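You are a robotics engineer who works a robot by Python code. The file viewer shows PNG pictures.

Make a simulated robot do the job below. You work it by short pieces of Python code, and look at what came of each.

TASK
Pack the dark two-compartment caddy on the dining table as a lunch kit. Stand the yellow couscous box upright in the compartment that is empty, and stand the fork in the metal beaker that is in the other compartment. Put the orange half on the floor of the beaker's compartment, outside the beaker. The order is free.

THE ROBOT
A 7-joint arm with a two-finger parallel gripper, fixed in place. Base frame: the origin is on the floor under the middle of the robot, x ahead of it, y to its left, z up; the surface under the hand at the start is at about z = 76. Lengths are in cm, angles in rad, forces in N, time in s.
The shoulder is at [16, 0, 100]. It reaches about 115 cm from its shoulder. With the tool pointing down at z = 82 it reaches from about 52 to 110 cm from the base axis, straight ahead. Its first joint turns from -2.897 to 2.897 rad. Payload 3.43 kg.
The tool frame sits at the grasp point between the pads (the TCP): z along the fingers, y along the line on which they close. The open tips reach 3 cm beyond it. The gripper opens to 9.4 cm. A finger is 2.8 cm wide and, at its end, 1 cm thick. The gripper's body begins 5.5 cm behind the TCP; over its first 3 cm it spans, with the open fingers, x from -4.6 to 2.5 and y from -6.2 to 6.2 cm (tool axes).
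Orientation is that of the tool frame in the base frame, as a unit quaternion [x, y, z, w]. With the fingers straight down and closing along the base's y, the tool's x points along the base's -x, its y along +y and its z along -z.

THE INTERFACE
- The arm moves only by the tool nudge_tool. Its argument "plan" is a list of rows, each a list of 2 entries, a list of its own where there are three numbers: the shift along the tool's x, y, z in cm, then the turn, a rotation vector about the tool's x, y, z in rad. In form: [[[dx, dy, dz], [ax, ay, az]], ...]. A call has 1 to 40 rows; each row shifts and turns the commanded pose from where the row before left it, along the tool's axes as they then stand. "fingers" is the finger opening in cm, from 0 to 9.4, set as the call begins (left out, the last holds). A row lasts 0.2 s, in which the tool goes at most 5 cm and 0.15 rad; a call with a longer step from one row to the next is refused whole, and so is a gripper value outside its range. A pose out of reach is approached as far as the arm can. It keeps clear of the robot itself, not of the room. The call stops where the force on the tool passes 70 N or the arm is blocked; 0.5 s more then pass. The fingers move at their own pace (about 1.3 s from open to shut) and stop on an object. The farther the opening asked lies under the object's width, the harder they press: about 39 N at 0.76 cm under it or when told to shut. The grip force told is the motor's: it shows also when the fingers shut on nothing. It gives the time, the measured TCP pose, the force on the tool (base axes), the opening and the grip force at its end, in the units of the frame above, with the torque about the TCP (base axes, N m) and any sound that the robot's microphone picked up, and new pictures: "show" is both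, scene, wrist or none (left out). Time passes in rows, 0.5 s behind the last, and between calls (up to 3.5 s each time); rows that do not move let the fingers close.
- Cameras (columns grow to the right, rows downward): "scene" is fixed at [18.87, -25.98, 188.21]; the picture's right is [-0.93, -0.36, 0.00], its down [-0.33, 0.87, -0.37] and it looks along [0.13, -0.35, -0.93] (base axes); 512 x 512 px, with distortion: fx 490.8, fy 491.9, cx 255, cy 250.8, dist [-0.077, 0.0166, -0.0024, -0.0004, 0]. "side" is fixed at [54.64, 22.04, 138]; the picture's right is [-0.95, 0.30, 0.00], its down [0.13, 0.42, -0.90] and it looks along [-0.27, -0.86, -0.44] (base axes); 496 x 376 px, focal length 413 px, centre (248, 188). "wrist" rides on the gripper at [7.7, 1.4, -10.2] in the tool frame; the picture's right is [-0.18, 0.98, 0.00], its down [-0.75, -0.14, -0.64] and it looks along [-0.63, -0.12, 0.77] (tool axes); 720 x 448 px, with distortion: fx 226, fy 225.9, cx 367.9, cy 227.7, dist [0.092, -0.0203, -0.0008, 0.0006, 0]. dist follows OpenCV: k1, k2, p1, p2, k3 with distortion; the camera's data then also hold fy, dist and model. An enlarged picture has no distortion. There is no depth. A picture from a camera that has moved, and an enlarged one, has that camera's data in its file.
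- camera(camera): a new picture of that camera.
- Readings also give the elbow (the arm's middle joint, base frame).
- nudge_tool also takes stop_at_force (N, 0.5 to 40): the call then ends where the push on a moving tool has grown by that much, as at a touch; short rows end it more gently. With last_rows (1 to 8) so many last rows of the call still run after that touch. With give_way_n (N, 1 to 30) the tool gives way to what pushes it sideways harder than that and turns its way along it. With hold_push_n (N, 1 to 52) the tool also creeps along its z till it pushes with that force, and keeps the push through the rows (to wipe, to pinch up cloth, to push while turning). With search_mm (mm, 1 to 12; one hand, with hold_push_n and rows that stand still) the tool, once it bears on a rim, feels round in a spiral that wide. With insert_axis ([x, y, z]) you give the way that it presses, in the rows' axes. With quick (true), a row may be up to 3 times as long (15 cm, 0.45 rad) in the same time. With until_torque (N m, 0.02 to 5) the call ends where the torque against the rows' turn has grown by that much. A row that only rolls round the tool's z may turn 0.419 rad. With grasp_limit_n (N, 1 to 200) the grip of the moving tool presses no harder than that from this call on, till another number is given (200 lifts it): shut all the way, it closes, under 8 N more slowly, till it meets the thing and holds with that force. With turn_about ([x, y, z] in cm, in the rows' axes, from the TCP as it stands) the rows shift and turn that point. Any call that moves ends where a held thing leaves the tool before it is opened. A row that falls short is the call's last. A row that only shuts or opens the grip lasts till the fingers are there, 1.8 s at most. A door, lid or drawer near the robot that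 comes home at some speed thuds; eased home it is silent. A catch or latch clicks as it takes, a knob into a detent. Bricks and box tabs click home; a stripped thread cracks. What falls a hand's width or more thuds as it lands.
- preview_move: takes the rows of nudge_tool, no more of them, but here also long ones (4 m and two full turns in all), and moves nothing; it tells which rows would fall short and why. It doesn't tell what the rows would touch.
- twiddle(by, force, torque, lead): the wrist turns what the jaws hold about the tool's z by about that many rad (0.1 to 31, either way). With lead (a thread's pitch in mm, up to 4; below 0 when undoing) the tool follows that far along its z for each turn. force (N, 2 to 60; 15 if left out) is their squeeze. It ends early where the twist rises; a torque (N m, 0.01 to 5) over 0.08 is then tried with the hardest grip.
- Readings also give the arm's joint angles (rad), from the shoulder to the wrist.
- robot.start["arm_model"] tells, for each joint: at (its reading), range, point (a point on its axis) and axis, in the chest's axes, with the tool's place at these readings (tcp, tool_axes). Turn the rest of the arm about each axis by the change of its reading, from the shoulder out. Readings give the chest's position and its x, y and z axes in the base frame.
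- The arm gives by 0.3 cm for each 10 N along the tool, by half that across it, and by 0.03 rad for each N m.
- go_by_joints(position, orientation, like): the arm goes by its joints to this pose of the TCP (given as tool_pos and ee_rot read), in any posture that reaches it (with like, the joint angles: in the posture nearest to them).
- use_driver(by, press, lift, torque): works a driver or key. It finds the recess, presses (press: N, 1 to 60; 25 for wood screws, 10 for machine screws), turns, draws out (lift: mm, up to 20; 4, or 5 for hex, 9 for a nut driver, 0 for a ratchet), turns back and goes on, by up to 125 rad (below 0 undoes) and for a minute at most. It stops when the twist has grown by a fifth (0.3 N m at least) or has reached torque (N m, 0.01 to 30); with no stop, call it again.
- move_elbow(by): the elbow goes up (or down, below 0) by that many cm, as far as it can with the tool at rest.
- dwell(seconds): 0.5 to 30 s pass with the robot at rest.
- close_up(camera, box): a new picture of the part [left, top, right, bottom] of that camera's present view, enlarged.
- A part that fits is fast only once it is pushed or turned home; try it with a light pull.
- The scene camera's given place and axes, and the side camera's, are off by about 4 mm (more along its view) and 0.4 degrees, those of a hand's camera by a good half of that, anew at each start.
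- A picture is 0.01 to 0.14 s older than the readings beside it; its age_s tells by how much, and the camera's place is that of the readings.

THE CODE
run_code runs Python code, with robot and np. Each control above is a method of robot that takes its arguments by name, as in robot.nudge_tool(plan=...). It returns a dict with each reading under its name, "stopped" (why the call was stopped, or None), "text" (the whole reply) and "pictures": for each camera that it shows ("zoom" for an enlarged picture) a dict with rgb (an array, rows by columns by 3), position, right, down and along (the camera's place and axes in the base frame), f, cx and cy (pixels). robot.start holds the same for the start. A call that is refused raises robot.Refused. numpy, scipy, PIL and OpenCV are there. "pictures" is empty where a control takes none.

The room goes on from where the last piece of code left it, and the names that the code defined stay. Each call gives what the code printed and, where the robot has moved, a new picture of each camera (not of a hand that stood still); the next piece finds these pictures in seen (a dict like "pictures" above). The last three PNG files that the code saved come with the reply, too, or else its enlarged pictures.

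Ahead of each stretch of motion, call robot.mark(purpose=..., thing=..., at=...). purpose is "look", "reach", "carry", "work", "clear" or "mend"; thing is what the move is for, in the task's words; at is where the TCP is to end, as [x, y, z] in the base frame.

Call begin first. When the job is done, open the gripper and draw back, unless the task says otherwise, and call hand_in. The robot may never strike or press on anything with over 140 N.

Request:
begin()

```text
The code runs in /workdir/runs/start0.
t: 0.0
tool_pos: [10.0, -50.66, 118.37]
ee_rot: [0.0, 1.0, 0.0, 0.001]
ft_force: [0.6, -0.3, 0.6]
torque: [-0.01, -0.04, -0.02]
width: 9.4
finger_force: 0.1
joint angles: [1.686, 0.072, -0.003, 1.831, 0.0, 1.237, -1.689]
elbow: [14.95, -7.73, 149.36]
chest position: [16.08, -0.05, 99.91]
chest axes: [[1.0, 0.0004, -0.0003], [-0.0004, 1.0, 0.0], [0.0003, 0.0, 1.0]]
at 0 s; pictures: scene, wrist, side
```

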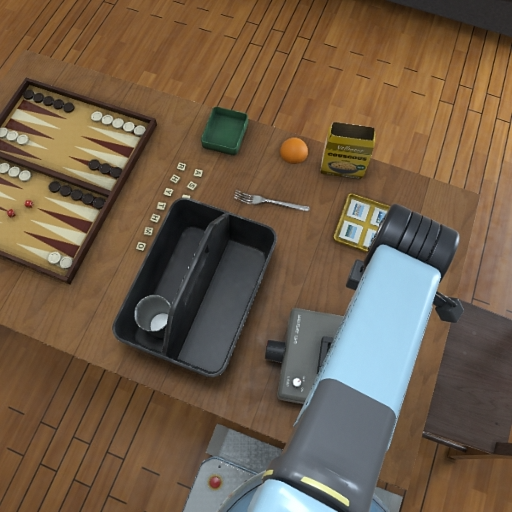

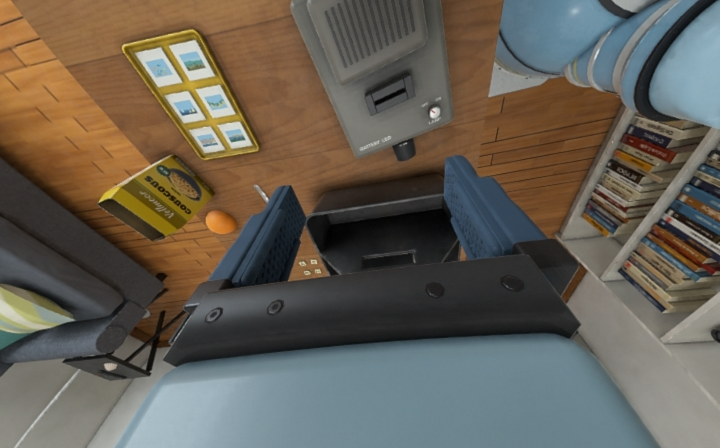

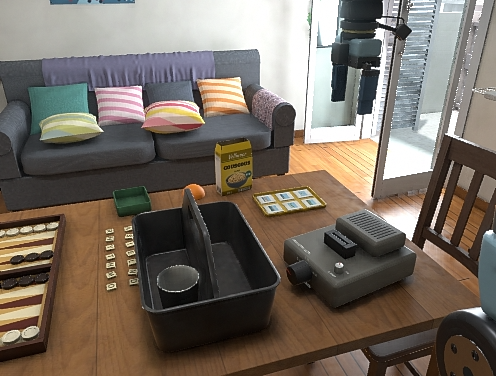

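```python
import numpy as np, cv2
from PIL import Image
print(robot.start.keys())
print(robot.start['arm_model'])
for k,v in robot.start['pictures'].items():
    print(k,{a:b for a,b in v.items() if a!='rgb'})
def cu(cam,box,name):
    r=robot.close_up(camera=cam,box=box)
    p=r['pictures']['zoom']
    Image.fromarray(p['rgb']).save(name+'.png')
    print(name,p['rgb'].shape,{a:b for a,b in p.items() if a!='rgb'})
    return p
z1=cu('scene',[270,100,390,220],'z1')
z2=cu('scene',[105,190,295,380],'z2')
z3=cu('scene',[225,155,321,251],'z3')
```

```text
dict_keys(['stopped', 'text', 't', 'tool_pos', 'ee_rot', 'ft_force', 'torque', 'width', 'finger_force', 'joint angles', 'elbow', 'chest position', 'chest axes', 'pictures', 'arm_model'])
{'at': [1.68634, 0.07208, -0.00297, 1.83155, 0.00017, 1.23779, -1.68983], 'range': [[-2.86234, 2.86234], [-1.46608, 2.05949], [-2.56563, 2.56563], [0.03491, 2.56563], [-2.86234, 2.86234], [-2.00713, 2.00713], [-3.00197, 3.00197]], 'point': [[-0.02, 0.0, -15.85], [-0.03, 0.0, 0.15], [-0.15, -1.07, 15.06], [-0.96, -7.81, 49.53], [-2.7, -22.47, 48.96], [-6.06, -50.66, 39.14], [-6.06, -50.66, 32.14]], 'axis': [[0.0003, 0.0, -1.0], [0.9933, -0.1152, 0.0003], [-0.0086, -0.0716, 0.9974], [0.993, -0.1183, 0.0], [-0.1118, -0.9385, -0.3268], [0.993, -0.1183, 0.0002], [0.0002, 0.0, -1.0]], 'slides': [False, False, False, False, False, False, False], 'tcp': [-6.06, -50.66, 18.64], 'tool_axes': [[-1.0, -0.0004, -0.0002], [-0.0004, 1.0, 0.0], [0.0002, 0.0, -1.0]]}
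scene {'position': array([ 18.87, -25.98, 188.21]), 'right': array([-0.9347, -0.3553,  0.    ]), 'down': array([-0.3301,  0.8684, -0.37  ]), 'along': array([ 0.1315, -0.3459, -0.929 ]), 'f': 490.8, 'cx': 255.0, 'cy': 250.8, 'fy': 491.9, 'dist': array([-0.077 ,  0.0166, -0.0024, -0.0004,  0.    ]), 'model': 'radial', 'age_s': 0.025}
wrist {'position': array([  2.34, -49.22, 128.61]), 'right': array([ 1.844e-01,  9.829e-01, -9.000e-04]), 'down': array([ 0.7537, -0.1408,  0.642 ]), 'along': array([ 0.6308, -0.1191, -0.7668]), 'f': 226.0, 'cx': 367.9, 'cy': 227.7, 'fy': 225.9, 'dist': array([ 0.092 , -0.0203, -0.0008,  0.0006,  0.    ]), 'model': 'radial', 'age_s': 0.035}
side {'position': array([ 54.64,  22.04, 138.  ]), 'right': array([-0.9536,  0.301 ,  0.    ]), 'down': array([ 0.1331,  0.4218, -0.8969]), 'along': array([-0.27  , -0.8553, -0.4423]), 'f': 413.1, 'cx': 248.0, 'cy': 188.0, 'age_s': 0.037}
z1 (512, 512, 3) {'position': array([ 18.87, -25.98, 188.21]), 'right': array([-0.9347, -0.3553,  0.    ]), 'down': array([-0.3301,  0.8684, -0.37  ]), 'along': array([ 0.1315, -0.3459, -0.929 ]), 'f': 2066.2, 'cx': -63.4, 'cy': 640.6, 'age_s': 0.025}
z2 (512, 512, 3) {'position': array([ 18.87, -25.98, 188.21]), 'right': array([-0.9347, -0.3553,  0.    ]), 'down': array([-0.3301,  0.8684, -0.37  ]), 'along': array([ 0.1315, -0.3459, -0.929 ]), 'f': 1306.6, 'cx': 404.6, 'cy': 162.9, 'age_s': 0.025}
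z3 (512, 512, 3) {'position': array([ 18.87, -25.98, 188.21]), 'right': array([-0.9347, -0.3553,  0.    ]), 'down': array([-0.3301,  0.8684, -0.37  ]), 'along': array([ 0.1315, -0.3459, -0.929 ]), 'f': 2609.8, 'cx': 159.7, 'cy': 510.1, 'age_s': 0.025}
at 0 s; pictures: z1.png, z2.png, z3.png
```

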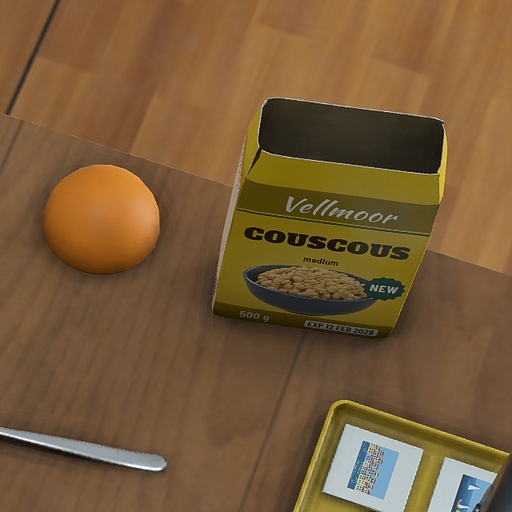

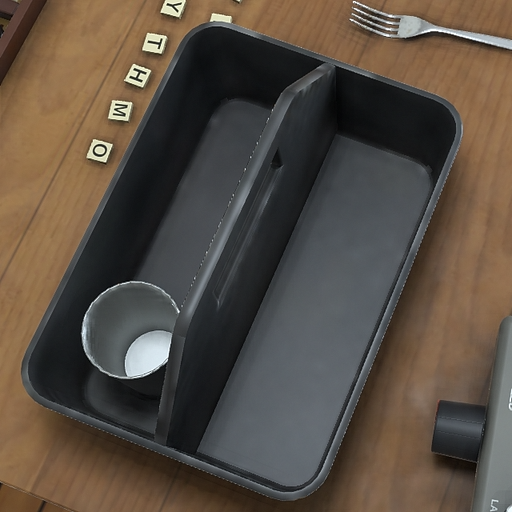

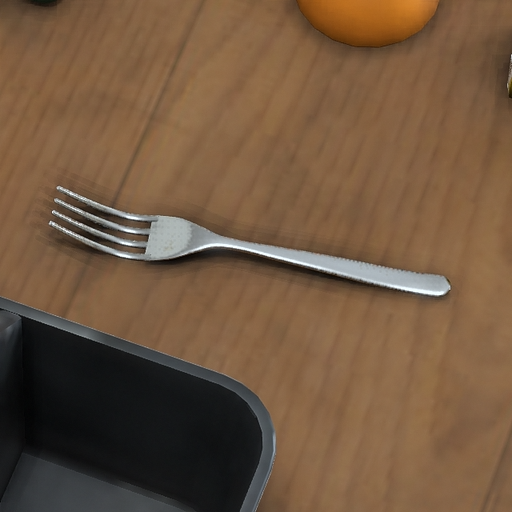

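```python
s1=cu('side',[175,125,275,225],'s1')
s2=cu('side',[115,175,295,355],'s2')
w1=cu('wrist',[90,130,290,270],'w1')
```

```text
s1 (376, 496, 3) {'position': array([ 54.64,  22.04, 138.  ]), 'right': array([-0.9536,  0.301 ,  0.    ]), 'down': array([ 0.1331,  0.4218, -0.8969]), 'along': array([-0.27  , -0.8553, -0.4423]), 'f': 1553.4, 'cx': 334.5, 'cy': 236.9, 'age_s': 0.037}
s2 (376, 496, 3) {'position': array([ 54.64,  22.04, 138.  ]), 'right': array([-0.9536,  0.301 ,  0.    ]), 'down': array([ 0.1331,  0.4218, -0.8969]), 'along': array([-0.27  , -0.8553, -0.4423]), 'f': 863.0, 'cx': 337.8, 'cy': 27.2, 'age_s': 0.037}
w1 (450, 720, 3) {'position': array([  2.34, -49.22, 128.61]), 'right': array([ 1.844e-01,  9.829e-01, -9.000e-04]), 'down': array([ 0.7537, -0.1408,  0.642 ]), 'along': array([ 0.6308, -0.1191, -0.7668]), 'f': 742.0, 'cx': 905.7, 'cy': 312.7, 'age_s': 0.035}
at 0 s; pictures: s1.png, s2.png, w1.png
```

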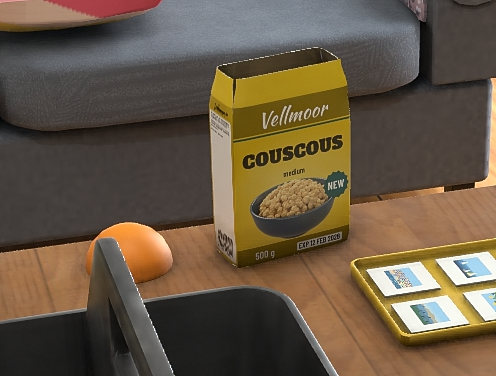

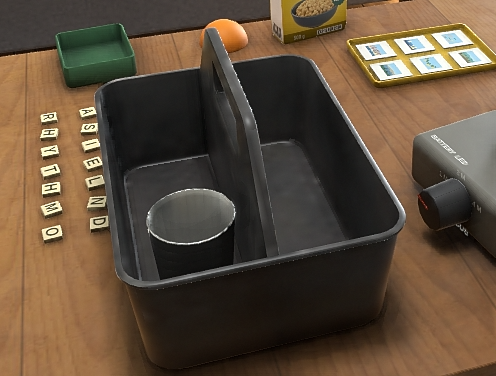

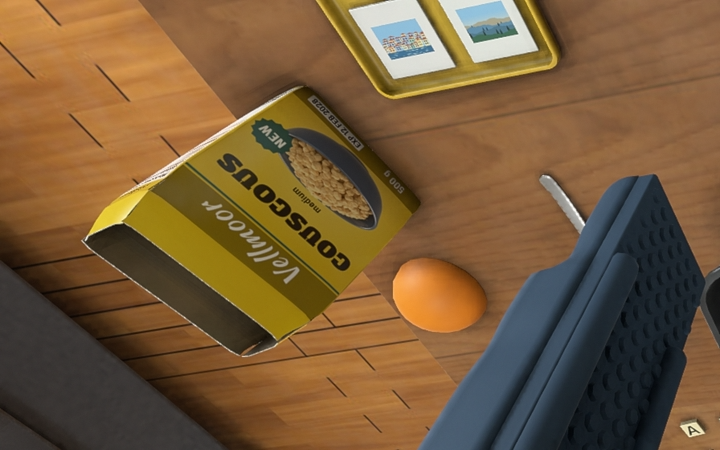

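```python
def ray(p,u,v):
    if 'dist' in p and p.get('dist') is not None:
        K=np.array([[p['f'],0,p['cx']],[0,p.get('fy',p['f']),p['cy']],[0,0,1]])
        x,y=cv2.undistortPoints(np.array([[[u,v]]],float),K,np.array(p['dist'],float))[0,0]
    else:
        x,y=(u-p['cx'])/p['f'],(v-p['cy'])/p['f']
    d=p['along']+x*p['right']+y*p['down']
    return np.array(p['position'],float),d/np.linalg.norm(d)
def onz(p,u,v,z):
    o,d=ray(p,u,v); return o+d*(z-o[2])/d[2]
def tri(*obs):
    A=np.zeros((3,3));b=np.zeros(3);R=[]
    for p,u,v in obs:
        o,d=ray(p,u,v);M=np.eye(3)-np.outer(d,d);A+=M;b+=M@o;R.append((o,M))
    X=np.linalg.solve(A,b)
    return np.round(X,2),[round(float(np.linalg.norm(M@(X-o))),2) for o,M in R]
def proj(p,X):
    d=np.array(X,float)-p['position']
    c=np.array([d@p['right'],d@p['down'],d@p['along']])
    if 'dist' in p and p.get('dist') is not None:
        K=np.array([[p['f'],0,p['cx']],[0,p.get('fy',p['f']),p['cy']],[0,0,1]])
        return cv2.projectPoints(c[None],np.zeros(3),np.zeros(3),K,np.array(p['dist'],float))[0][0,0]
    return np.array([p['cx']+p['f']*c[0]/c[2],p['cy']+p['f']*c[1]/c[2]])
np.set_printoptions(precision=2,suppress=True)
print('box bl',tri((z1,214,314),(s1,238,267),(w1,421,204)))
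print('box br',tri((z1,386,337),(s1,349,239),(w1,304,85)))
print('box tl front flap',tri((z1,261,150),(s1,235,80),(w1,278,343)))
print('box tr front flap',tri((z1,439,174),(s1,340,59),(w1,122,224)))
print('box tl back flap',tri((z1,267,98),(s1,218,66),(w1,242,357)))
print('box tr back flap',tri((z1,443,120),(s1,321,47),(w1,84,241)))
print('box tl crease',tri((z1,245,181),(s1,232,109),(w1,311,320)))
print('box tr crease',tri((z1,440,205),(s1,347,86),(w1,149,189)))
print('fork end',tri((z1,166,464),(w1,541,177)), tri((z3,450,286),(w1,541,177)))
print('orange', tri((z1,101,218),(s1,130,255),(w1,439,295)))
print('divider far top',tri((z2,329,66),(s2,203,66)))
print('divider near',tri((z2,162,440),(s2,272,258)))
print('beaker rim center',tri((z2,132,330),(s2,191,216)))
```

```text
box bl (array([ 26.56, -94.26,  76.26]), [0.21, 0.11, 0.1])
box br (array([ 15.88, -96.48,  76.34]), [0.05, 0.04, 0.09])
box tl front flap (array([ 26.23, -94.6 ,  93.35]), [0.25, 0.15, 0.17])
box tr front flap (array([ 16.64, -96.51,  93.48]), [0.18, 0.12, 0.17])
box tl back flap (array([ 26.9 , -97.82,  93.46]), [0.2, 0.11, 0.11])
box tr back flap (array([ 17.32, -99.93,  93.41]), [0.09, 0.05, 0.06])
box tl crease (array([ 26.6 , -94.16,  90.91]), [0.24, 0.19, 0.08])
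box tr crease (array([ 15.97, -96.48,  90.92]), [0.18, 0.13, 0.1])
fork end (array([ 25.81, -82.88,  77.06]), [0.03, 0.03]) (array([ 25.81, -82.91,  77.05]), [0.05, 0.05])
orange (array([ 35.26, -97.95,  76.87]), [0.13, 0.14, 0.1])
divider far top (array([ 42.49, -69.46,  87.88]), [0.25, 0.25])
divider near (array([ 42.51, -35.61,  86.65]), [0.05, 0.05])
beaker rim center (array([ 48.33, -42.62,  87.25]), [0.07, 0.07])
at 0 s; pictures: none, as the robot has not moved
```

```python
z4=cu('scene',[110,280,196,366],'z4')
s3=cu('side',[135,250,225,320],'s3')
z5=cu('scene',[265,120,325,180],'z5')
```

```text
z4 (512, 512, 3) {'position': array([ 18.87, -25.98, 188.21]), 'right': array([-0.93, -0.36,  0.  ]), 'down': array([-0.33,  0.87, -0.37]), 'along': array([ 0.13, -0.35, -0.93]), 'f': 2868.2, 'cx': 857.3, 'cy': -169.8, 'age_s': 0.025}
s3 (376, 496, 3) {'position': array([ 54.64,  22.04, 138.  ]), 'right': array([-0.95,  0.3 ,  0.  ]), 'down': array([ 0.13,  0.42, -0.9 ]), 'along': array([-0.27, -0.86, -0.44]), 'f': 2219.2, 'cx': 613.3, 'cy': -333.0, 'age_s': 0.037}
z5 (512, 512, 3) {'position': array([ 18.87, -25.98, 188.21]), 'right': array([-0.93, -0.36,  0.  ]), 'down': array([-0.33,  0.87, -0.37]), 'along': array([ 0.13, -0.35, -0.93]), 'f': 4155.8, 'cx': -84.8, 'cy': 1110.5, 'age_s': 0.025}
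at 0 s; pictures: z4.png, s3.png, z5.png
```

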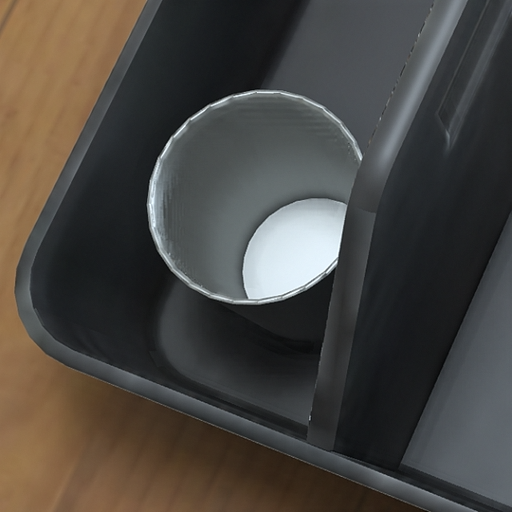

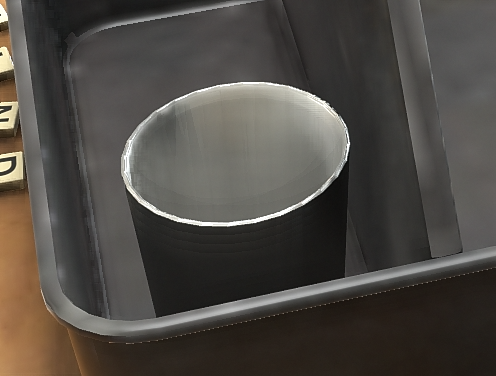

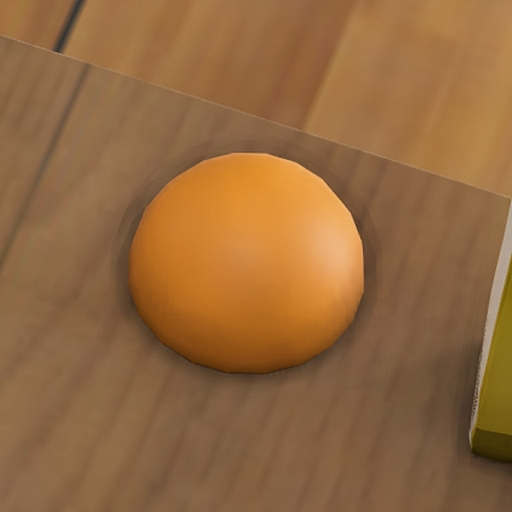

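```python
s4=cu('side',[125,175,255,273],'s4')
s5=cu('side',[170,170,235,219],'s5')
w2=cu('wrist',[270,150,480,300],'w2')
```

```text
s4 (376, 496, 3) {'position': array([ 54.64,  22.04, 138.  ]), 'right': array([-0.95,  0.3 ,  0.  ]), 'down': array([ 0.13,  0.42, -0.9 ]), 'along': array([-0.27, -0.86, -0.44]), 'f': 1576.3, 'cx': 469.3, 'cy': 50.6, 'age_s': 0.037}
s5 (376, 496, 3) {'position': array([ 54.64,  22.04, 138.  ]), 'right': array([-0.95,  0.3 ,  0.  ]), 'down': array([ 0.13,  0.42, -0.9 ]), 'along': array([-0.27, -0.86, -0.44]), 'f': 3152.6, 'cx': 595.2, 'cy': 138.4, 'age_s': 0.037}
w2 (450, 720, 3) {'position': array([  2.34, -49.22, 128.61]), 'right': array([ 0.18,  0.98, -0.  ]), 'down': array([ 0.75, -0.14,  0.64]), 'along': array([ 0.63, -0.12, -0.77]), 'f': 684.2, 'cx': 339.7, 'cy': 232.7, 'age_s': 0.035}
at 0 s; pictures: s4.png, s5.png, w2.png
```

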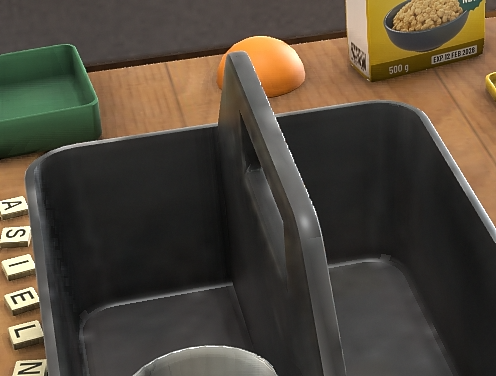

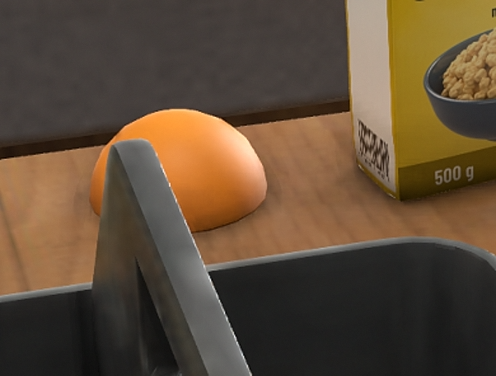

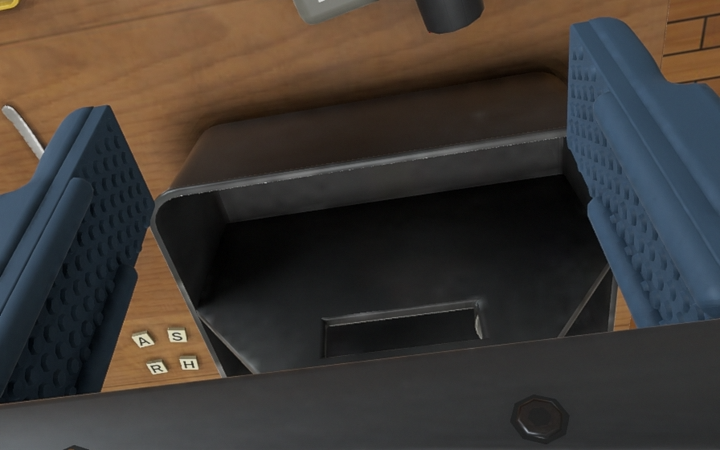

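```python
# rim height by matching straight edges
for z in (86,86.5,87,87.5,88):
    print(z)
    print(' scene left edge',onz(z2,100,215,z)[:2],onz(z2,40,340,z)[:2],' side',onz(s2,100,130,z)[:2],onz(s2,113,250,z)[:2])
    print(' scene right edge',onz(z2,455,160,z)[:2],onz(z2,340,450,z)[:2],' side',onz(s2,330,85,z)[:2],onz(s2,397,203,z)[:2])
    print(' scene near edge',onz(z2,70,417,z)[:2],onz(z2,250,488,z)[:2],' side',onz(s2,160,284,z)[:2],onz(s2,360,242,z)[:2])
    print(' scene far edge',onz(z2,240,28,z)[:2],onz(z2,420,89,z)[:2],' side',onz(s2,130,78,z)[:2],onz(s2,280,57,z)[:2])
print('div far top',tri((z2,287,92),(s2,209,30)), tri((z2,287,92),(s4,236,54)))
print('div near top',tri((z2,179,334),(s2,252,130)),tri((z4,362,208),(s4,311,232)))
def fitc(P):
    P=np.array(P)[:,:2];A=np.c_[2*P,np.ones(len(P))];s=np.linalg.lstsq(A,(P**2).sum(1),rcond=None)[0]
    r=np.sqrt(s[2]+s[0]**2+s[1]**2);return s[:2],round(r,2),np.linalg.norm(P-s[:2],axis=1)-r
for z in (86.5,87,87.3,87.6,88):
    print(z,fitc([onz(z4,u,v,z) for u,v in[(149,200),(260,91),(250,303),(180,275),(185,123),(335,120),(320,275)]])[:2],
      fitc([onz(s3,u,v,z) for u,v in[(122,168),(245,83),(349,140),(220,225),(160,108),(310,198),(150,211)]])[:2])
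print('beaker bottom',[fitc([onz(z4,u,v,z) for u,v in[(243,270),(262,222),(310,199),(346,204),(248,297)]])[:2] for z in (76.5,77,78)])
print('orange',[fitc([onz(z5,u,v,z) for u,v in[(129,270),(145,322),(195,364),(250,374),(320,350),(360,300),(364,265)]]) for z in (76.2,76.5,77)])
print('orange side',[fitc([onz(s5,u,v,z) for u,v in[(90,197),(97,212),(195,231),(240,218),(262,200),(267,186)]]) for z in (76.2,)])
print('floor right comp',[onz(z2,u,v,76.6) for u,v in[(337,134),(425,168),(198,452),(430,185)]])
print('floor left comp',[onz(z2,u,v,76.6) for u,v in[(225,99),(272,108),(205,130),(150,245),(88,385)]])
for n,(u,v) in dict(t1=(57,188),t4=(50,223),headA=(158,216),headB=(146,259),neck=(220,241),mid=(330,266),end=(450,286),eA=(440,276),eB=(438,295)).items():
    print(n,onz(z3,u,v,76.3),onz(z3,u,v,77),onz(z3,u,v,78))
```

```text
86
 scene left edge [ 55.29 -50.72] [ 55.15 -39.45]  side [ 55.46 -62.05] [ 55.62 -41.61]
 scene right edge [ 29.46 -65.79] [ 29.51 -39.89]  side [ 28.51 -63.85] [ 28.99 -40.25]
 scene near edge [ 50.18 -34.76] [ 34.88 -34.77]  side [ 52.15 -36.02] [ 34.22 -35.98]
 scene far edge [ 51.38 -70.82] [ 34.53 -70.91]  side [ 51.22 -72.8 ] [ 32.5  -72.55]
86.5
 scene left edge [ 55.11 -50.6 ] [ 54.98 -39.39]  side [ 55.45 -61.24] [ 55.62 -41.  ]
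 scene right edge [ 29.41 -65.6 ] [ 29.46 -39.82]  side [ 28.76 -63.02] [ 29.24 -39.65]
 scene near edge [ 50.03 -34.72] [ 34.8  -34.72]  side [ 52.18 -35.46] [ 34.41 -35.42]
 scene far edge [ 51.22 -70.6 ] [ 34.46 -70.69]  side [ 51.25 -71.88] [ 32.71 -71.64]
87
 scene left edge [ 54.93 -50.48] [ 54.8  -39.32]  side [ 55.44 -60.43] [ 55.61 -40.39]
 scene right edge [ 29.36 -65.4 ] [ 29.41 -39.76]  side [ 29.01 -62.2 ] [ 29.48 -39.06]
 scene near edge [ 49.88 -34.68] [ 34.73 -34.68]  side [ 52.2 -34.9] [ 34.61 -34.86]
 scene far edge [ 51.06 -70.38] [ 34.38 -70.47]  side [ 51.29 -70.97] [ 32.92 -70.73]
87.5
 scene left edge [ 54.75 -50.36] [ 54.62 -39.25]  side [ 55.43 -59.62] [ 55.6  -39.77]
 scene right edge [ 29.31 -65.21] [ 29.35 -39.69]  side [ 29.26 -61.37] [ 29.73 -38.46]
 scene near edge [ 49.72 -34.64] [ 34.65 -34.64]  side [ 52.22 -34.34] [ 34.81 -34.31]
 scene far edge [ 50.9  -70.16] [ 34.3  -70.25]  side [ 51.32 -70.06] [ 33.14 -69.82]
88
 scene left edge [ 54.57 -50.24] [ 54.44 -39.19]  side [ 55.42 -58.81] [ 55.59 -39.16]
 scene right edge [ 29.25 -65.01] [ 29.3  -39.62]  side [ 29.51 -60.55] [ 29.98 -37.86]
 scene near edge [ 49.57 -34.59] [ 34.57 -34.6 ]  side [ 52.25 -33.78] [ 35.   -33.75]
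 scene far edge [ 50.74 -69.94] [ 34.23 -70.03]  side [ 51.35 -69.15] [ 33.35 -68.91]
div far top (array([ 42.6 , -62.61,  96.04]), [0.05, 0.05]) (array([ 42.53, -62.54,  96.2 ]), [0.02, 0.02])
div near top (array([ 42.43, -42.11,  95.83]), [0.04, 0.04]) (array([ 42.41, -42.02,  96.21]), [0.07, 0.07])
86.5 (array([ 48.61, -42.76]), np.float64(3.9)) (array([ 48.3 , -43.73]), np.float64(4.07))
87 (array([ 48.46, -42.67]), np.float64(3.88)) (array([ 48.36, -43.1 ]), np.float64(4.03))
87.3 (array([ 48.37, -42.62]), np.float64(3.87)) (array([ 48.4 , -42.71]), np.float64(4.0))
87.6 (array([ 48.29, -42.57]), np.float64(3.86)) (array([ 48.44, -42.33]), np.float64(3.98))
88 (array([ 48.17, -42.51]), np.float64(3.85)) (array([ 48.49, -41.82]), np.float64(3.95))
beaker bottom [(array([ 48.23, -42.59]), np.float64(2.75)), (array([ 48.1 , -42.52]), np.float64(2.73)), (array([ 47.84, -42.37]), np.float64(2.71))]
orange [(array([ 35.09, -98.01]), np.float64(3.71), array([-0.03, -0.01,  0.05,  0.02, -0.08, -0.  ,  0.04])), (array([ 35.05, -97.81]), np.float64(3.7), array([-0.03, -0.01,  0.05,  0.02, -0.08, -0.  ,  0.04])), (array([ 34.98, -97.49]), np.float64(3.68), array([-0.03, -0.01,  0.05,  0.02, -0.08, -0.  ,  0.04]))]
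orange side [(array([ 35.49, -97.92]), np.float64(3.75), array([ 0.01, -0.01,  0.01,  0.01, -0.03,  0.02]))]
floor right comp [array([ 41.56, -68.01,  76.6 ]), array([ 32.74, -67.73,  76.6 ]), array([ 41.64, -36.75,  76.6 ]), array([ 31.73, -66.33,  76.6 ])]
floor left comp [array([ 52.7 , -67.58,  76.6 ]), array([ 48.22, -68.3 ,  76.6 ]), array([ 53.17, -64.02,  76.6 ]), array([ 53.2 , -52.01,  76.6 ]), array([ 52.84, -38.6 ,  76.6 ])]
t1 [ 45.35 -81.61  76.3 ] [ 45.19 -81.26  77.  ] [ 44.95 -80.76  78.  ]
t4 [ 44.96 -79.71  76.3 ] [ 44.8  -79.38  77.  ] [ 44.57 -78.89  78.  ]
headA [ 40.22 -81.92  76.3 ] [ 40.09 -81.57  77.  ] [ 39.9  -81.07  78.  ]
headB [ 39.94 -79.54  76.3 ] [ 39.8  -79.21  77.  ] [ 39.62 -78.73  78.  ]
neck [ 36.95 -81.71  76.3 ] [ 36.84 -81.36  77.  ] [ 36.68 -80.87  78.  ]
mid [ 31.56 -82.32  76.3 ] [ 31.48 -81.97  77.  ] [ 31.36 -81.47  78.  ]
end [ 25.84 -83.35  76.3 ] [ 25.8  -82.99  77.  ] [ 25.73 -82.48  78.  ]
eA [ 26.46 -83.69  76.3 ] [ 26.41 -83.33  77.  ] [ 26.34 -82.81  78.  ]
eB [ 26.22 -82.7   76.3 ] [ 26.18 -82.34  77.  ] [ 26.11 -81.83  78.  ]
at 0 s; pictures: none, as the robot has not moved
```

```python
g1=cu('side',[300,0,460,121],'g1')
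g2=cu('scene',[335,195,475,335],'g2')
R0=np.array([[-1,0,0],[0,1,0],[0,0,-1.]]);T0=np.array([10,-50.66,118.37])
im=cv2.resize(g1['rgb'],None,fx=2,fy=2,interpolation=cv2.INTER_CUBIC)
def dot(im,p,X,c,s=2):
    u=proj(p,X)*s; cv2.circle(im,(int(u[0]),int(u[1])),3,c,-1)
for zz in (3,0,-5.5,-8.5,-12,-15,-18):
    for xx in(-4.6,0,2.5):
        dot(im,g1,T0+R0@np.array([xx,0,zz]),(255,0,0))
dot(im,g1,T0+R0@np.array([7.7,1.4,-10.2]),(0,255,0))
for xx in(-4.6,2.5):
  for yy in (-6.2,6.2):
    for zz in (-5.5,-8.5):
        dot(im,g1,T0+R0@np.array([xx,yy,zz]),(255,255,0))
Image.fromarray(im).save('g1o.png')
```

```text
g1 (376, 496, 3) {'position': array([ 54.64,  22.04, 138.  ]), 'right': array([-0.95,  0.3 ,  0.  ]), 'down': array([ 0.13,  0.42, -0.9 ]), 'along': array([-0.27, -0.86, -0.44]), 'f': 1280.7, 'cx': -161.2, 'cy': 582.8, 'age_s': 0.037}
g2 (512, 512, 3) {'position': array([ 18.87, -25.98, 188.21]), 'right': array([-0.93, -0.36,  0.  ]), 'down': array([-0.33,  0.87, -0.37]), 'along': array([ 0.13, -0.35, -0.93]), 'f': 1744.6, 'cx': -285.2, 'cy': 203.4, 'age_s': 0.025}
at 0 s; pictures: g1.png, g2.png, g1o.png
```

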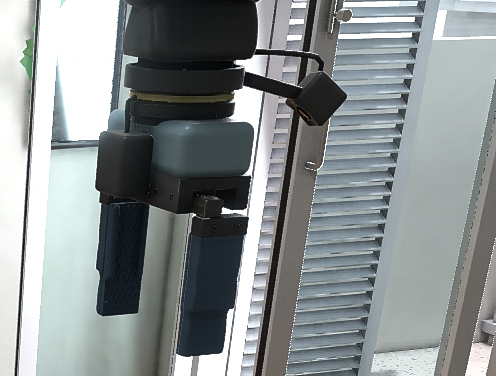

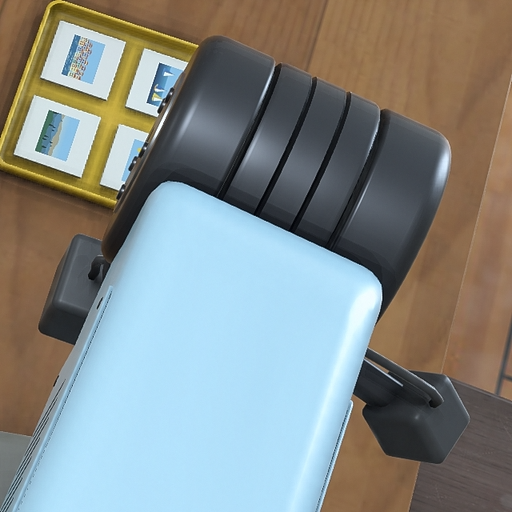

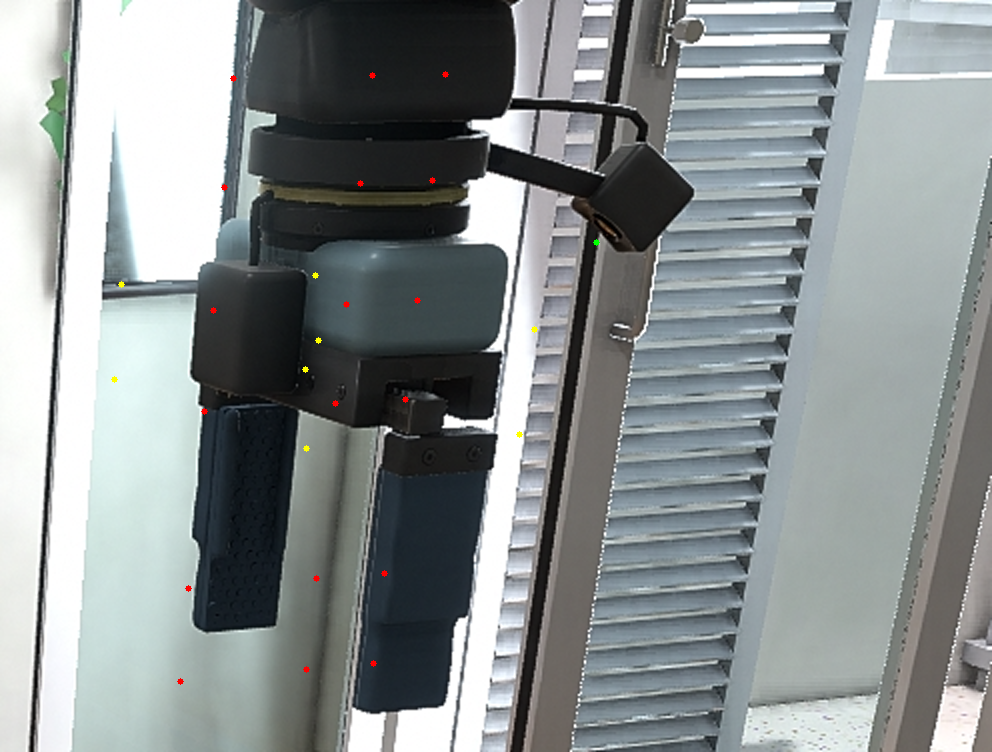

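```python
from scipy.spatial.transform import Rotation as Rot, RotationSpline, Slerp
from scipy.interpolate import CubicSpline, PchipInterpolator
SH=np.array([16.05,-0.05,100.06])
def Rz(a): return Rot.from_euler('z',a,degrees=True).as_matrix()
def down(yaw): # tool x along heading yaw, fingers down
    return Rz(yaw)@np.diag([1.,-1,-1])
def lean(R,heading,ang): # hand's top leans toward heading
    ax=np.array([-np.sin(np.radians(heading)),np.cos(np.radians(heading)),0])
    return Rot.from_rotvec(ax*np.radians(ang)).as_matrix()@R
def wd(p,R): return np.linalg.norm(np.array(p)-20.5*R[:,2]-SH)
state={'r':robot.start}
def cur():
    r=state['r']; return np.array(r['tool_pos'],float),Rot.from_quat(r['ee_rot']).as_matrix()
def path(wps,v=4.2,w=0.125,start=None,ease=(0.25,0.3),nmin=2):
    """smooth path through waypoints [(p,R)..] -> list of poses, eased in and out"""
    W=[start or cur()]+[(np.array(p,float),R) for p,R in wps]
    P=np.array([a for a,b in W]);Q=Rot.from_matrix(np.array([b for a,b in W]))
    d=[max(np.linalg.norm(P[i+1]-P[i])/v,(Q[i].inv()*Q[i+1]).magnitude()/w,1e-3) for i in range(len(W)-1)]
    t=np.r_[0,np.cumsum(d)]
    fp=PchipInterpolator(t,P)
    rv=[np.zeros(3)]
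    if len(W)>2:
        q=Q.as_quat()
        for i in range(1,len(q)):
            if q[i]@q[i-1]<0:q[i]=-q[i]
        fq_=PchipInterpolator(t,q); fq=lambda s:Rot.from_quat(fq_(s))
    else: fq=Slerp(t,Q)
    s=np.linspace(0,t[-1],800);pp=fp(s);qq=fq(s)
    ds=np.maximum(np.linalg.norm(np.diff(pp,axis=0),axis=1)/v,(qq[:-1].inv()*qq[1:]).magnitude()/w)
    L=np.r_[0,np.cumsum(ds+1e-9)]
    a,b=ease
    n=max(nmin,int(np.ceil(L[-1]/(1-a/2-b/2))))
    u=np.linspace(0,1,1001);sp=np.minimum(1,np.minimum(u/max(a,1e-6),(1-u)/max(b,1e-6)))
    c=np.cumsum(sp);c=(c-c[0])/(c[-1]-c[0])
    ss=np.interp(np.interp(np.arange(1,n+1)/n,u,c)*L[-1],L,s)
    return [(fp(x),fq(min(x,t[-1])).as_matrix()) for x in ss]
def rows(poses,start=None):
    p,R=start or cur();out=[]
    for q,S in poses:
        out.append([[float(x) for x in R.T@(q-p)],[float(x) for x in Rot.from_matrix(R.T@S).as_rotvec()]]);p,R=q,S
    return out
def go(poses,hold=0,**k):
    pl=rows(poses)+[[[0,0,0],[0,0,0]]]*hold
    r=robot.nudge_tool(plan=pl,**k);state['r']=r
    print(r['text']);
    if poses: 
        p,R=cur();print('err',p-poses[-1][0],np.degrees(Rot.from_matrix(R@poses[-1][1].T).as_rotvec()))
    return r
print('back-left bottom',onz(s1,217,252,76.25), 'table edge',onz(z5,10,41,76.2),onz(z5,500,195,76.2))
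BC=np.array([21.7,-97.25,76.2]);byaw=191.8;nb=np.array([np.cos(np.radians(101.8)),np.sin(np.radians(101.8)),0]);Z=np.array([0,0,1.])
Rpre=lean(down(byaw),101.8,16)
ppre=BC+nb*0.6+Z*(94.8-76.2)-3*Rpre[:,2]
pm=ppre+nb*9+Z*4.5
P1=path([(pm,lean(down(byaw-2),101.8,14)),(ppre,Rpre)])
for p,R in P1: print(p,round(wd(p,R),1),'far tip',p+R@np.array([0,-5.2,3]))
print(robot.preview_move(plan=rows(P1))['text'])
```

```text
back-left bottom [ 27.73 -97.62  76.25] table edge [  45.08 -103.56   76.2 ] [  28.48 -103.59   76.2 ]
[ 10.14 -51.1  118.2 ] 64.2 far tip [ 10.16 -56.32 115.22]
[ 10.53 -52.42 117.67] 64.8 far tip [ 10.59 -57.66 114.75]
[ 11.18 -54.6  116.79] 65.7 far tip [ 11.31 -59.9  113.97]
[ 12.07 -57.66 115.53] 67.0 far tip [ 12.29 -63.02 112.84]
[ 13.11 -61.32 113.99] 68.8 far tip [ 13.44 -66.75 111.45]
[ 14.12 -65.01 112.39] 70.7 far tip [ 14.55 -70.5  110.  ]
[ 15.1  -68.69 110.76] 72.8 far tip [ 15.63 -74.23 108.51]
[ 16.04 -72.36 109.1 ] 75.0 far tip [ 16.68 -77.94 106.98]
[ 16.96 -76.03 107.41] 77.3 far tip [ 17.69 -81.64 105.42]
[ 17.85 -79.69 105.69] 79.8 far tip [ 18.68 -85.33 103.82]
[ 18.72 -83.35 103.96] 82.4 far tip [ 19.63 -89.01 102.2 ]
[ 19.56 -87.   102.21] 85.0 far tip [ 20.56 -92.68 100.55]
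[ 20.26 -90.2  100.62] 87.5 far tip [ 21.33 -95.9   99.04]
[ 20.77 -92.68  99.34] 89.4 far tip [ 21.9  -98.38  97.82]
[ 21.13 -94.45  98.42] 90.9 far tip [  22.29 -100.15   96.94]
[ 21.34 -95.51  97.87] 91.7 far tip [  22.52 -101.21   96.41]
[ 21.41 -95.85  97.68] 92.0 far tip [  22.6  -101.56   96.23]
every row is in reach
at 0 s; pictures: scene, wrist, side
```

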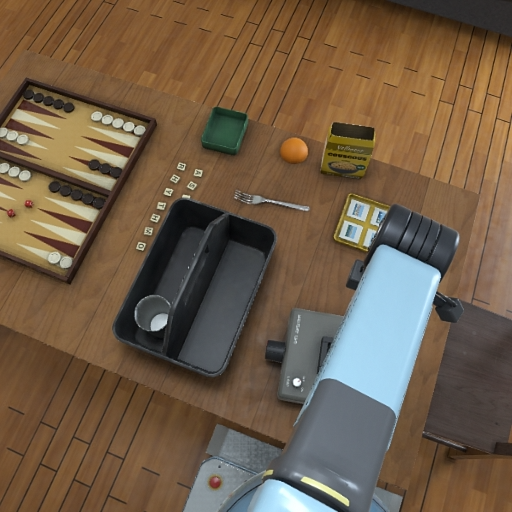

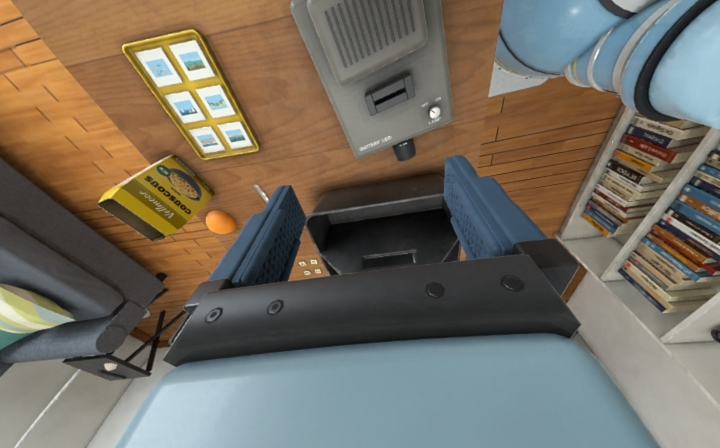

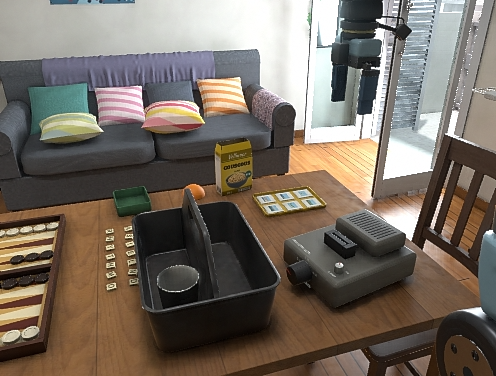

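```python
for t,off,zz in [(0,0,89),(6,1.3,89),(8,1.0,89),(9,1.0,89),(10,1.0,89),(10,2.2,89),(8,1.8,89)]:
    Rg=lean(down(byaw),101.8,t);pg=BC+nb*off+Z*(zz-76.2)
    r=robot.preview_move(plan=rows([(ppre,Rpre),(pg,Rg)]))
    print(t,off,round(wd(pg,Rg),2),r['text'])
OC=np.array([35.25,-97.95,76.2])
for t in (14,16,18,20):
    Ro=lean(down(101),101,t);po=OC+Z*0.6-3*Ro[:,2]
    r=robot.preview_move(plan=rows([(po+np.array([0,10,10]),Ro),(po,Ro)]))
    print(t,round(wd(po,Ro),2),r['text'])
```

```text
0 0 97.82 would fall short: row 2 (row 2: the arm is stretched; short by 5.1 cm and 0.157 rad; no clear posture reaches the last pose from here; it does with the tool turned by [-0.506, -0.105, 0.0] rad about the base axes)
6 1.3 94.42 every row is in reach
8 1.0 94.01 every row is in reach
9 1.0 93.66 every row is in reach
10 1.0 93.3 every row is in reach
10 2.2 92.12 every row is in reach
8 1.8 93.22 every row is in reach
14 94.08 every row is in reach
16 93.29 every row is in reach
18 92.51 every row is in reach
20 91.74 every row is in reach
at 0 s; pictures: scene, wrist, side
```

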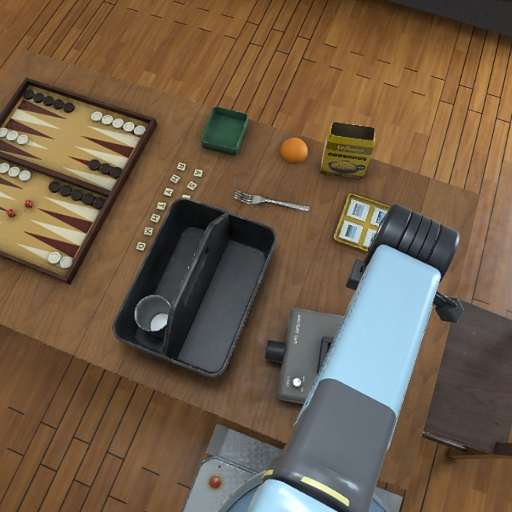

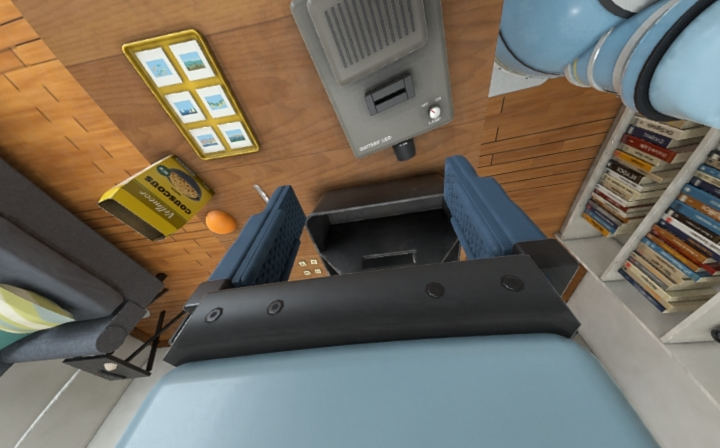

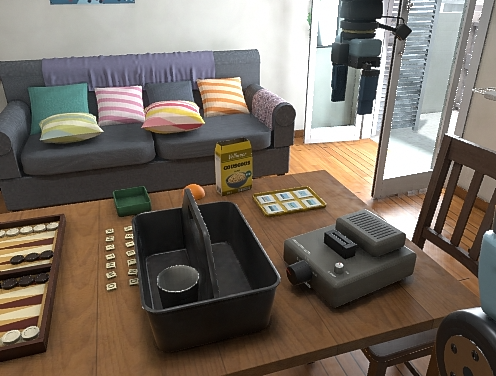

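```python
Rpre=lean(down(byaw),101.8,13)
ppre=BC+nb*0.8+Z*(94.6-76.2)-3*Rpre[:,2]
print(wd(ppre,Rpre))
pm=ppre+nb*9+Z*4.2
P1=path([(pm,lean(down(byaw-2),101.8,11)),(ppre,Rpre)])
robot.mark(purpose='reach',thing='yellow couscous box',at=[float(x) for x in ppre])
r=go(P1)
```

```text
92.99802398573848
t: 4.4
tool_pos: [21.27, -95.8, 97.55]
ee_rot: [-0.102, 0.988, -0.112, 0.013]
ft_force: [0.4, -0.9, -0.1]
torque: [0.01, 0.04, 0.02]
width: 9.4
finger_force: 0.2
joint angles: [1.539, 1.143, 0.065, 0.506, -0.024, 1.272, -1.719]
elbow: [17.92, -47.0, 116.64]
joints allow a turn about the tool's z of: [4.887, -1.396]
chest position: [16.08, -0.06, 99.91]
chest axes: [[1.0, 0.0003, -0.0003], [-0.0003, 1.0, 0.0001], [0.0003, -0.0001, 1.0]]
err [-0.13  0.01  0.03] [ 0.08 -0.15  0.01]
at 4 s; pictures: scene, wrist, side
```

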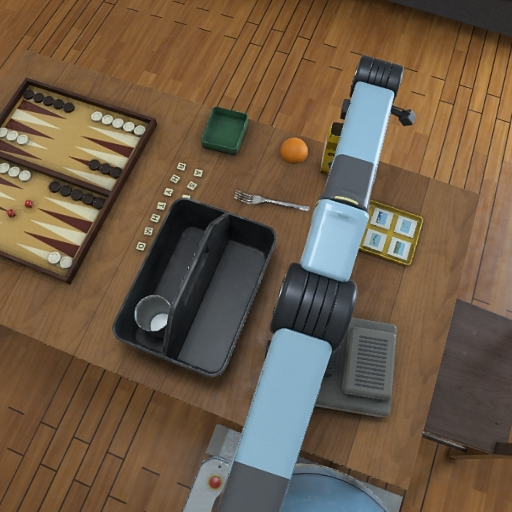

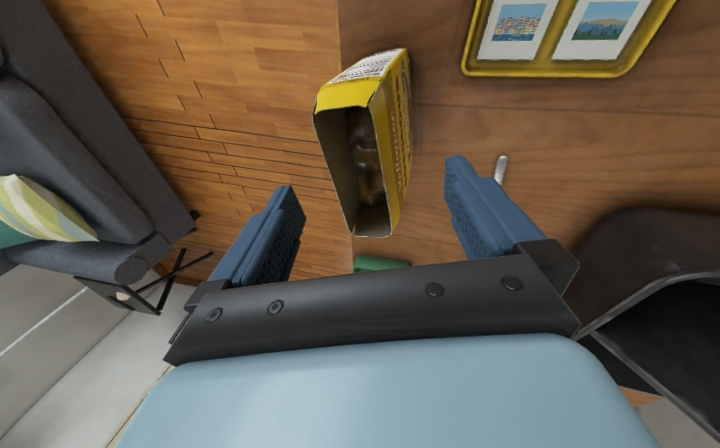

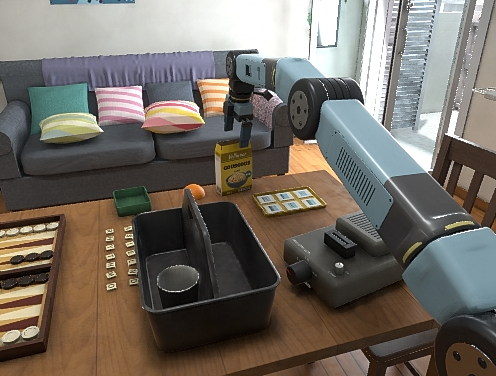

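```python
wA=seen['wrist']
w3=cu('wrist',[220,30,560,250],'w3')
im=w3['rgb'].copy()
for X in [(26.23,-94.6,93.35),(16.64,-96.51,93.48),(26.9,-97.82,93.46),(17.32,-99.93,93.41),(15.97,-96.48,90.92),(15.88,-96.48,76.3),(25.81,-82.9,77.05)]:
    dot(im,w3,X,(255,0,0),1)
p,R=cur()
for y in(-4.7,4.7):
    for x in(-1.4,1.4): dot(im,w3,p+R@np.array([x,y,3]),(0,255,0),1)
Image.fromarray(im).save('w3.png')
s6=cu('side',[180,90,320,200],'s6')
```

```text
w3 (450, 720, 3) {'position': array([ 12.96, -93.66, 107.24]), 'right': array([-0.01,  0.98, -0.22]), 'down': array([0.74, 0.16, 0.66]), 'along': array([ 0.68, -0.15, -0.72]), 'f': 485.4, 'cx': 317.7, 'cy': 402.0, 'age_s': 0.051}
s6 (376, 496, 3) {'position': array([ 54.64,  22.04, 138.  ]), 'right': array([-0.95,  0.3 ,  0.  ]), 'down': array([ 0.13,  0.42, -0.9 ]), 'along': array([-0.27, -0.86, -0.44]), 'f': 1412.2, 'cx': 241.2, 'cy': 335.0, 'age_s': 0.053}
at 4 s; pictures: w3.png, s6.png
```

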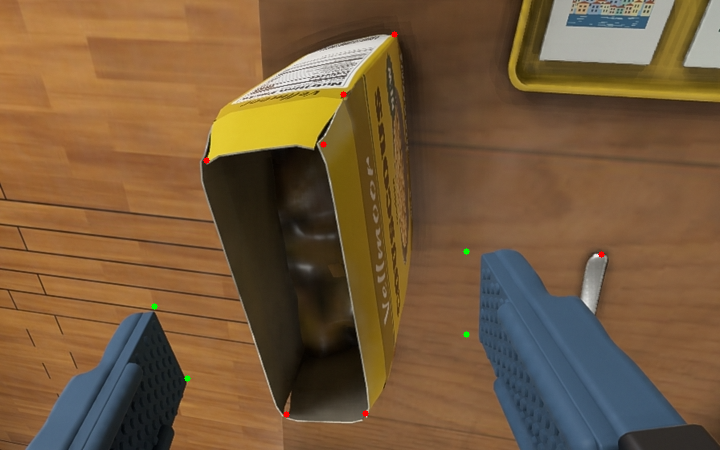

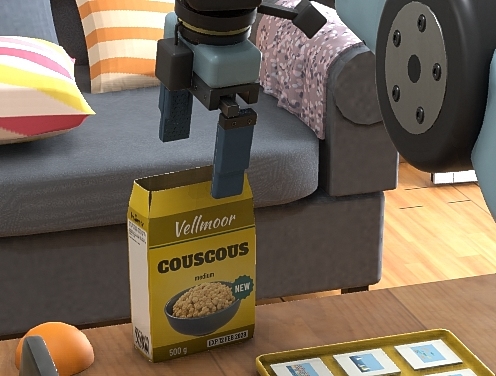

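```python
Rg=lean(down(byaw),101.8,8);pg=BC+nb*1.7+Z*(89.2-76.2)
robot.mark(purpose='reach',thing='yellow couscous box',at=[float(x) for x in pg])
P=path([(pg,Rg)],v=2.2,ease=(0.3,0.5))
print([round(wd(p,R),1) for p,R in P])
r=go(P)
if r['stopped'] is None:
    r=go([],hold=1,fingers=0,grasp_limit_n=15)
```

```text
[np.float64(93.0), np.float64(93.0), np.float64(93.1), np.float64(93.2), np.float64(93.3), np.float64(93.3), np.float64(93.3)]
t: 6.2
tool_pos: [21.49, -95.74, 89.17]
ee_rot: [-0.103, 0.992, -0.069, 0.005]
ft_force: [0.3, 0.0, 0.7]
torque: [0.0, 0.0, -0.04]
width: 9.4
finger_force: 0.0
joint angles: [1.531, 1.251, 0.054, 0.461, -0.035, 1.292, -1.716]
elbow: [18.32, -48.63, 111.79]
joints allow a turn about the tool's z of: [4.887, -1.396]
chest position: [16.08, -0.06, 99.91]
chest axes: [[1.0, 0.0002, -0.0003], [-0.0002, 1.0, 0.0001], [0.0003, -0.0001, 1.0]]
err [ 0.14 -0.15 -0.03] [0.02 0.25 0.04]
t: 8.9
tool_pos: [21.54, -95.75, 89.19]
ee_rot: [-0.103, 0.992, -0.067, 0.004]
ft_force: [-1.1, -1.4, 0.5]
mean force: [0.06, -0.47, 0.33]
torque: [0.02, 0.0, 0.02]
width: 5.22
finger_force: 13.8
joint angles: [1.529, 1.258, 0.052, 0.447, -0.037, 1.304, -1.716]
elbow: [18.25, -48.87, 111.29]
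joints allow a turn about the tool's z of: [4.887, -1.396]
chest position: [16.08, -0.06, 99.91]
chest axes: [[1.0, 0.0001, -0.0003], [-0.0001, 1.0, 0.0001], [0.0003, -0.0001, 1.0]]
at 9 s; pictures: scene, wrist, side
```

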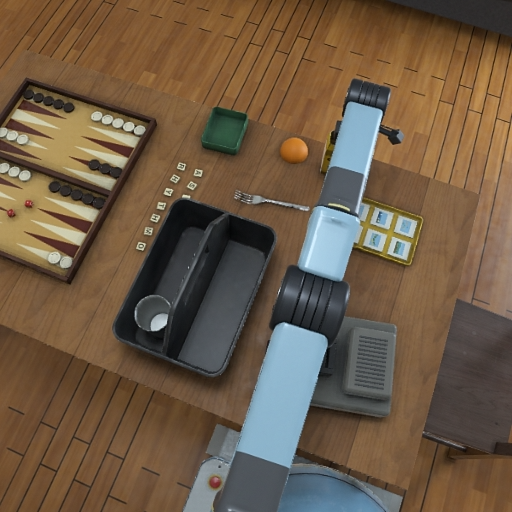

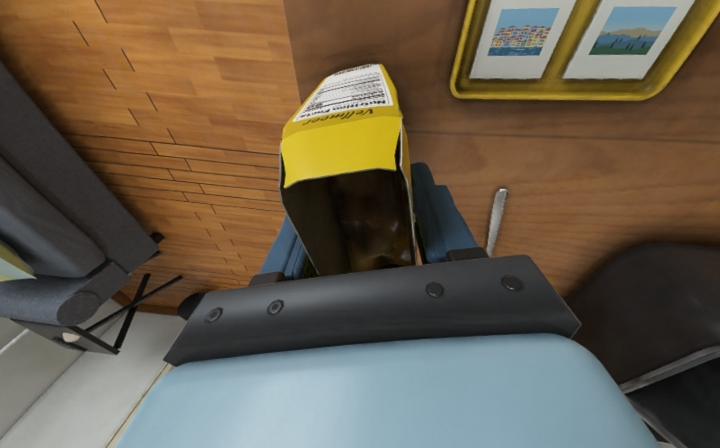

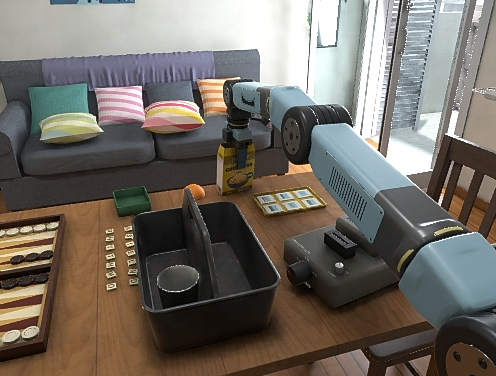

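```python
wB=seen['wrist']
w4=cu('wrist',[200,50,540,290],'w4')
s7=cu('side',[185,110,305,210],'s7')
p,R=cur()
def totool(X): 
    p,R=cur();return R.T@(np.array(X)-p)
def ontool(pic,u,v,axis,val):
    p,R=cur();o,d=ray(pic,u,v);o=R.T@(o-p);d=R.T@d
    return o+d*(val-o[axis])/d[axis]
print('bottom corners',[ontool(wB,u,v,0,5.5) for u,v in[(328,76),(382,64),(283,139),(403,117)]])
```

```text
w4 (450, 720, 3) {'position': array([ 13.36, -94.33,  99.19]), 'right': array([-0.02,  0.99, -0.13]), 'down': array([0.75, 0.1 , 0.65]), 'along': array([ 0.66, -0.09, -0.75]), 'f': 438.9, 'cx': 356.6, 'cy': 329.6, 'age_s': 0.043}
s7 (376, 496, 3) {'position': array([ 54.64,  22.04, 138.  ]), 'right': array([-0.95,  0.3 ,  0.  ]), 'down': array([ 0.13,  0.42, -0.9 ]), 'along': array([-0.27, -0.86, -0.44]), 'f': 1553.4, 'cx': 259.3, 'cy': 293.3, 'age_s': 0.045}
bottom corners [array([ 5.5 , -2.26, 13.65]), array([ 5.5 ,  2.43, 13.22]), array([ 5.5 , -1.81, -1.91]), array([ 5.5 ,  2.45, -2.07])]
at 9 s; pictures: w4.png, s7.png
```

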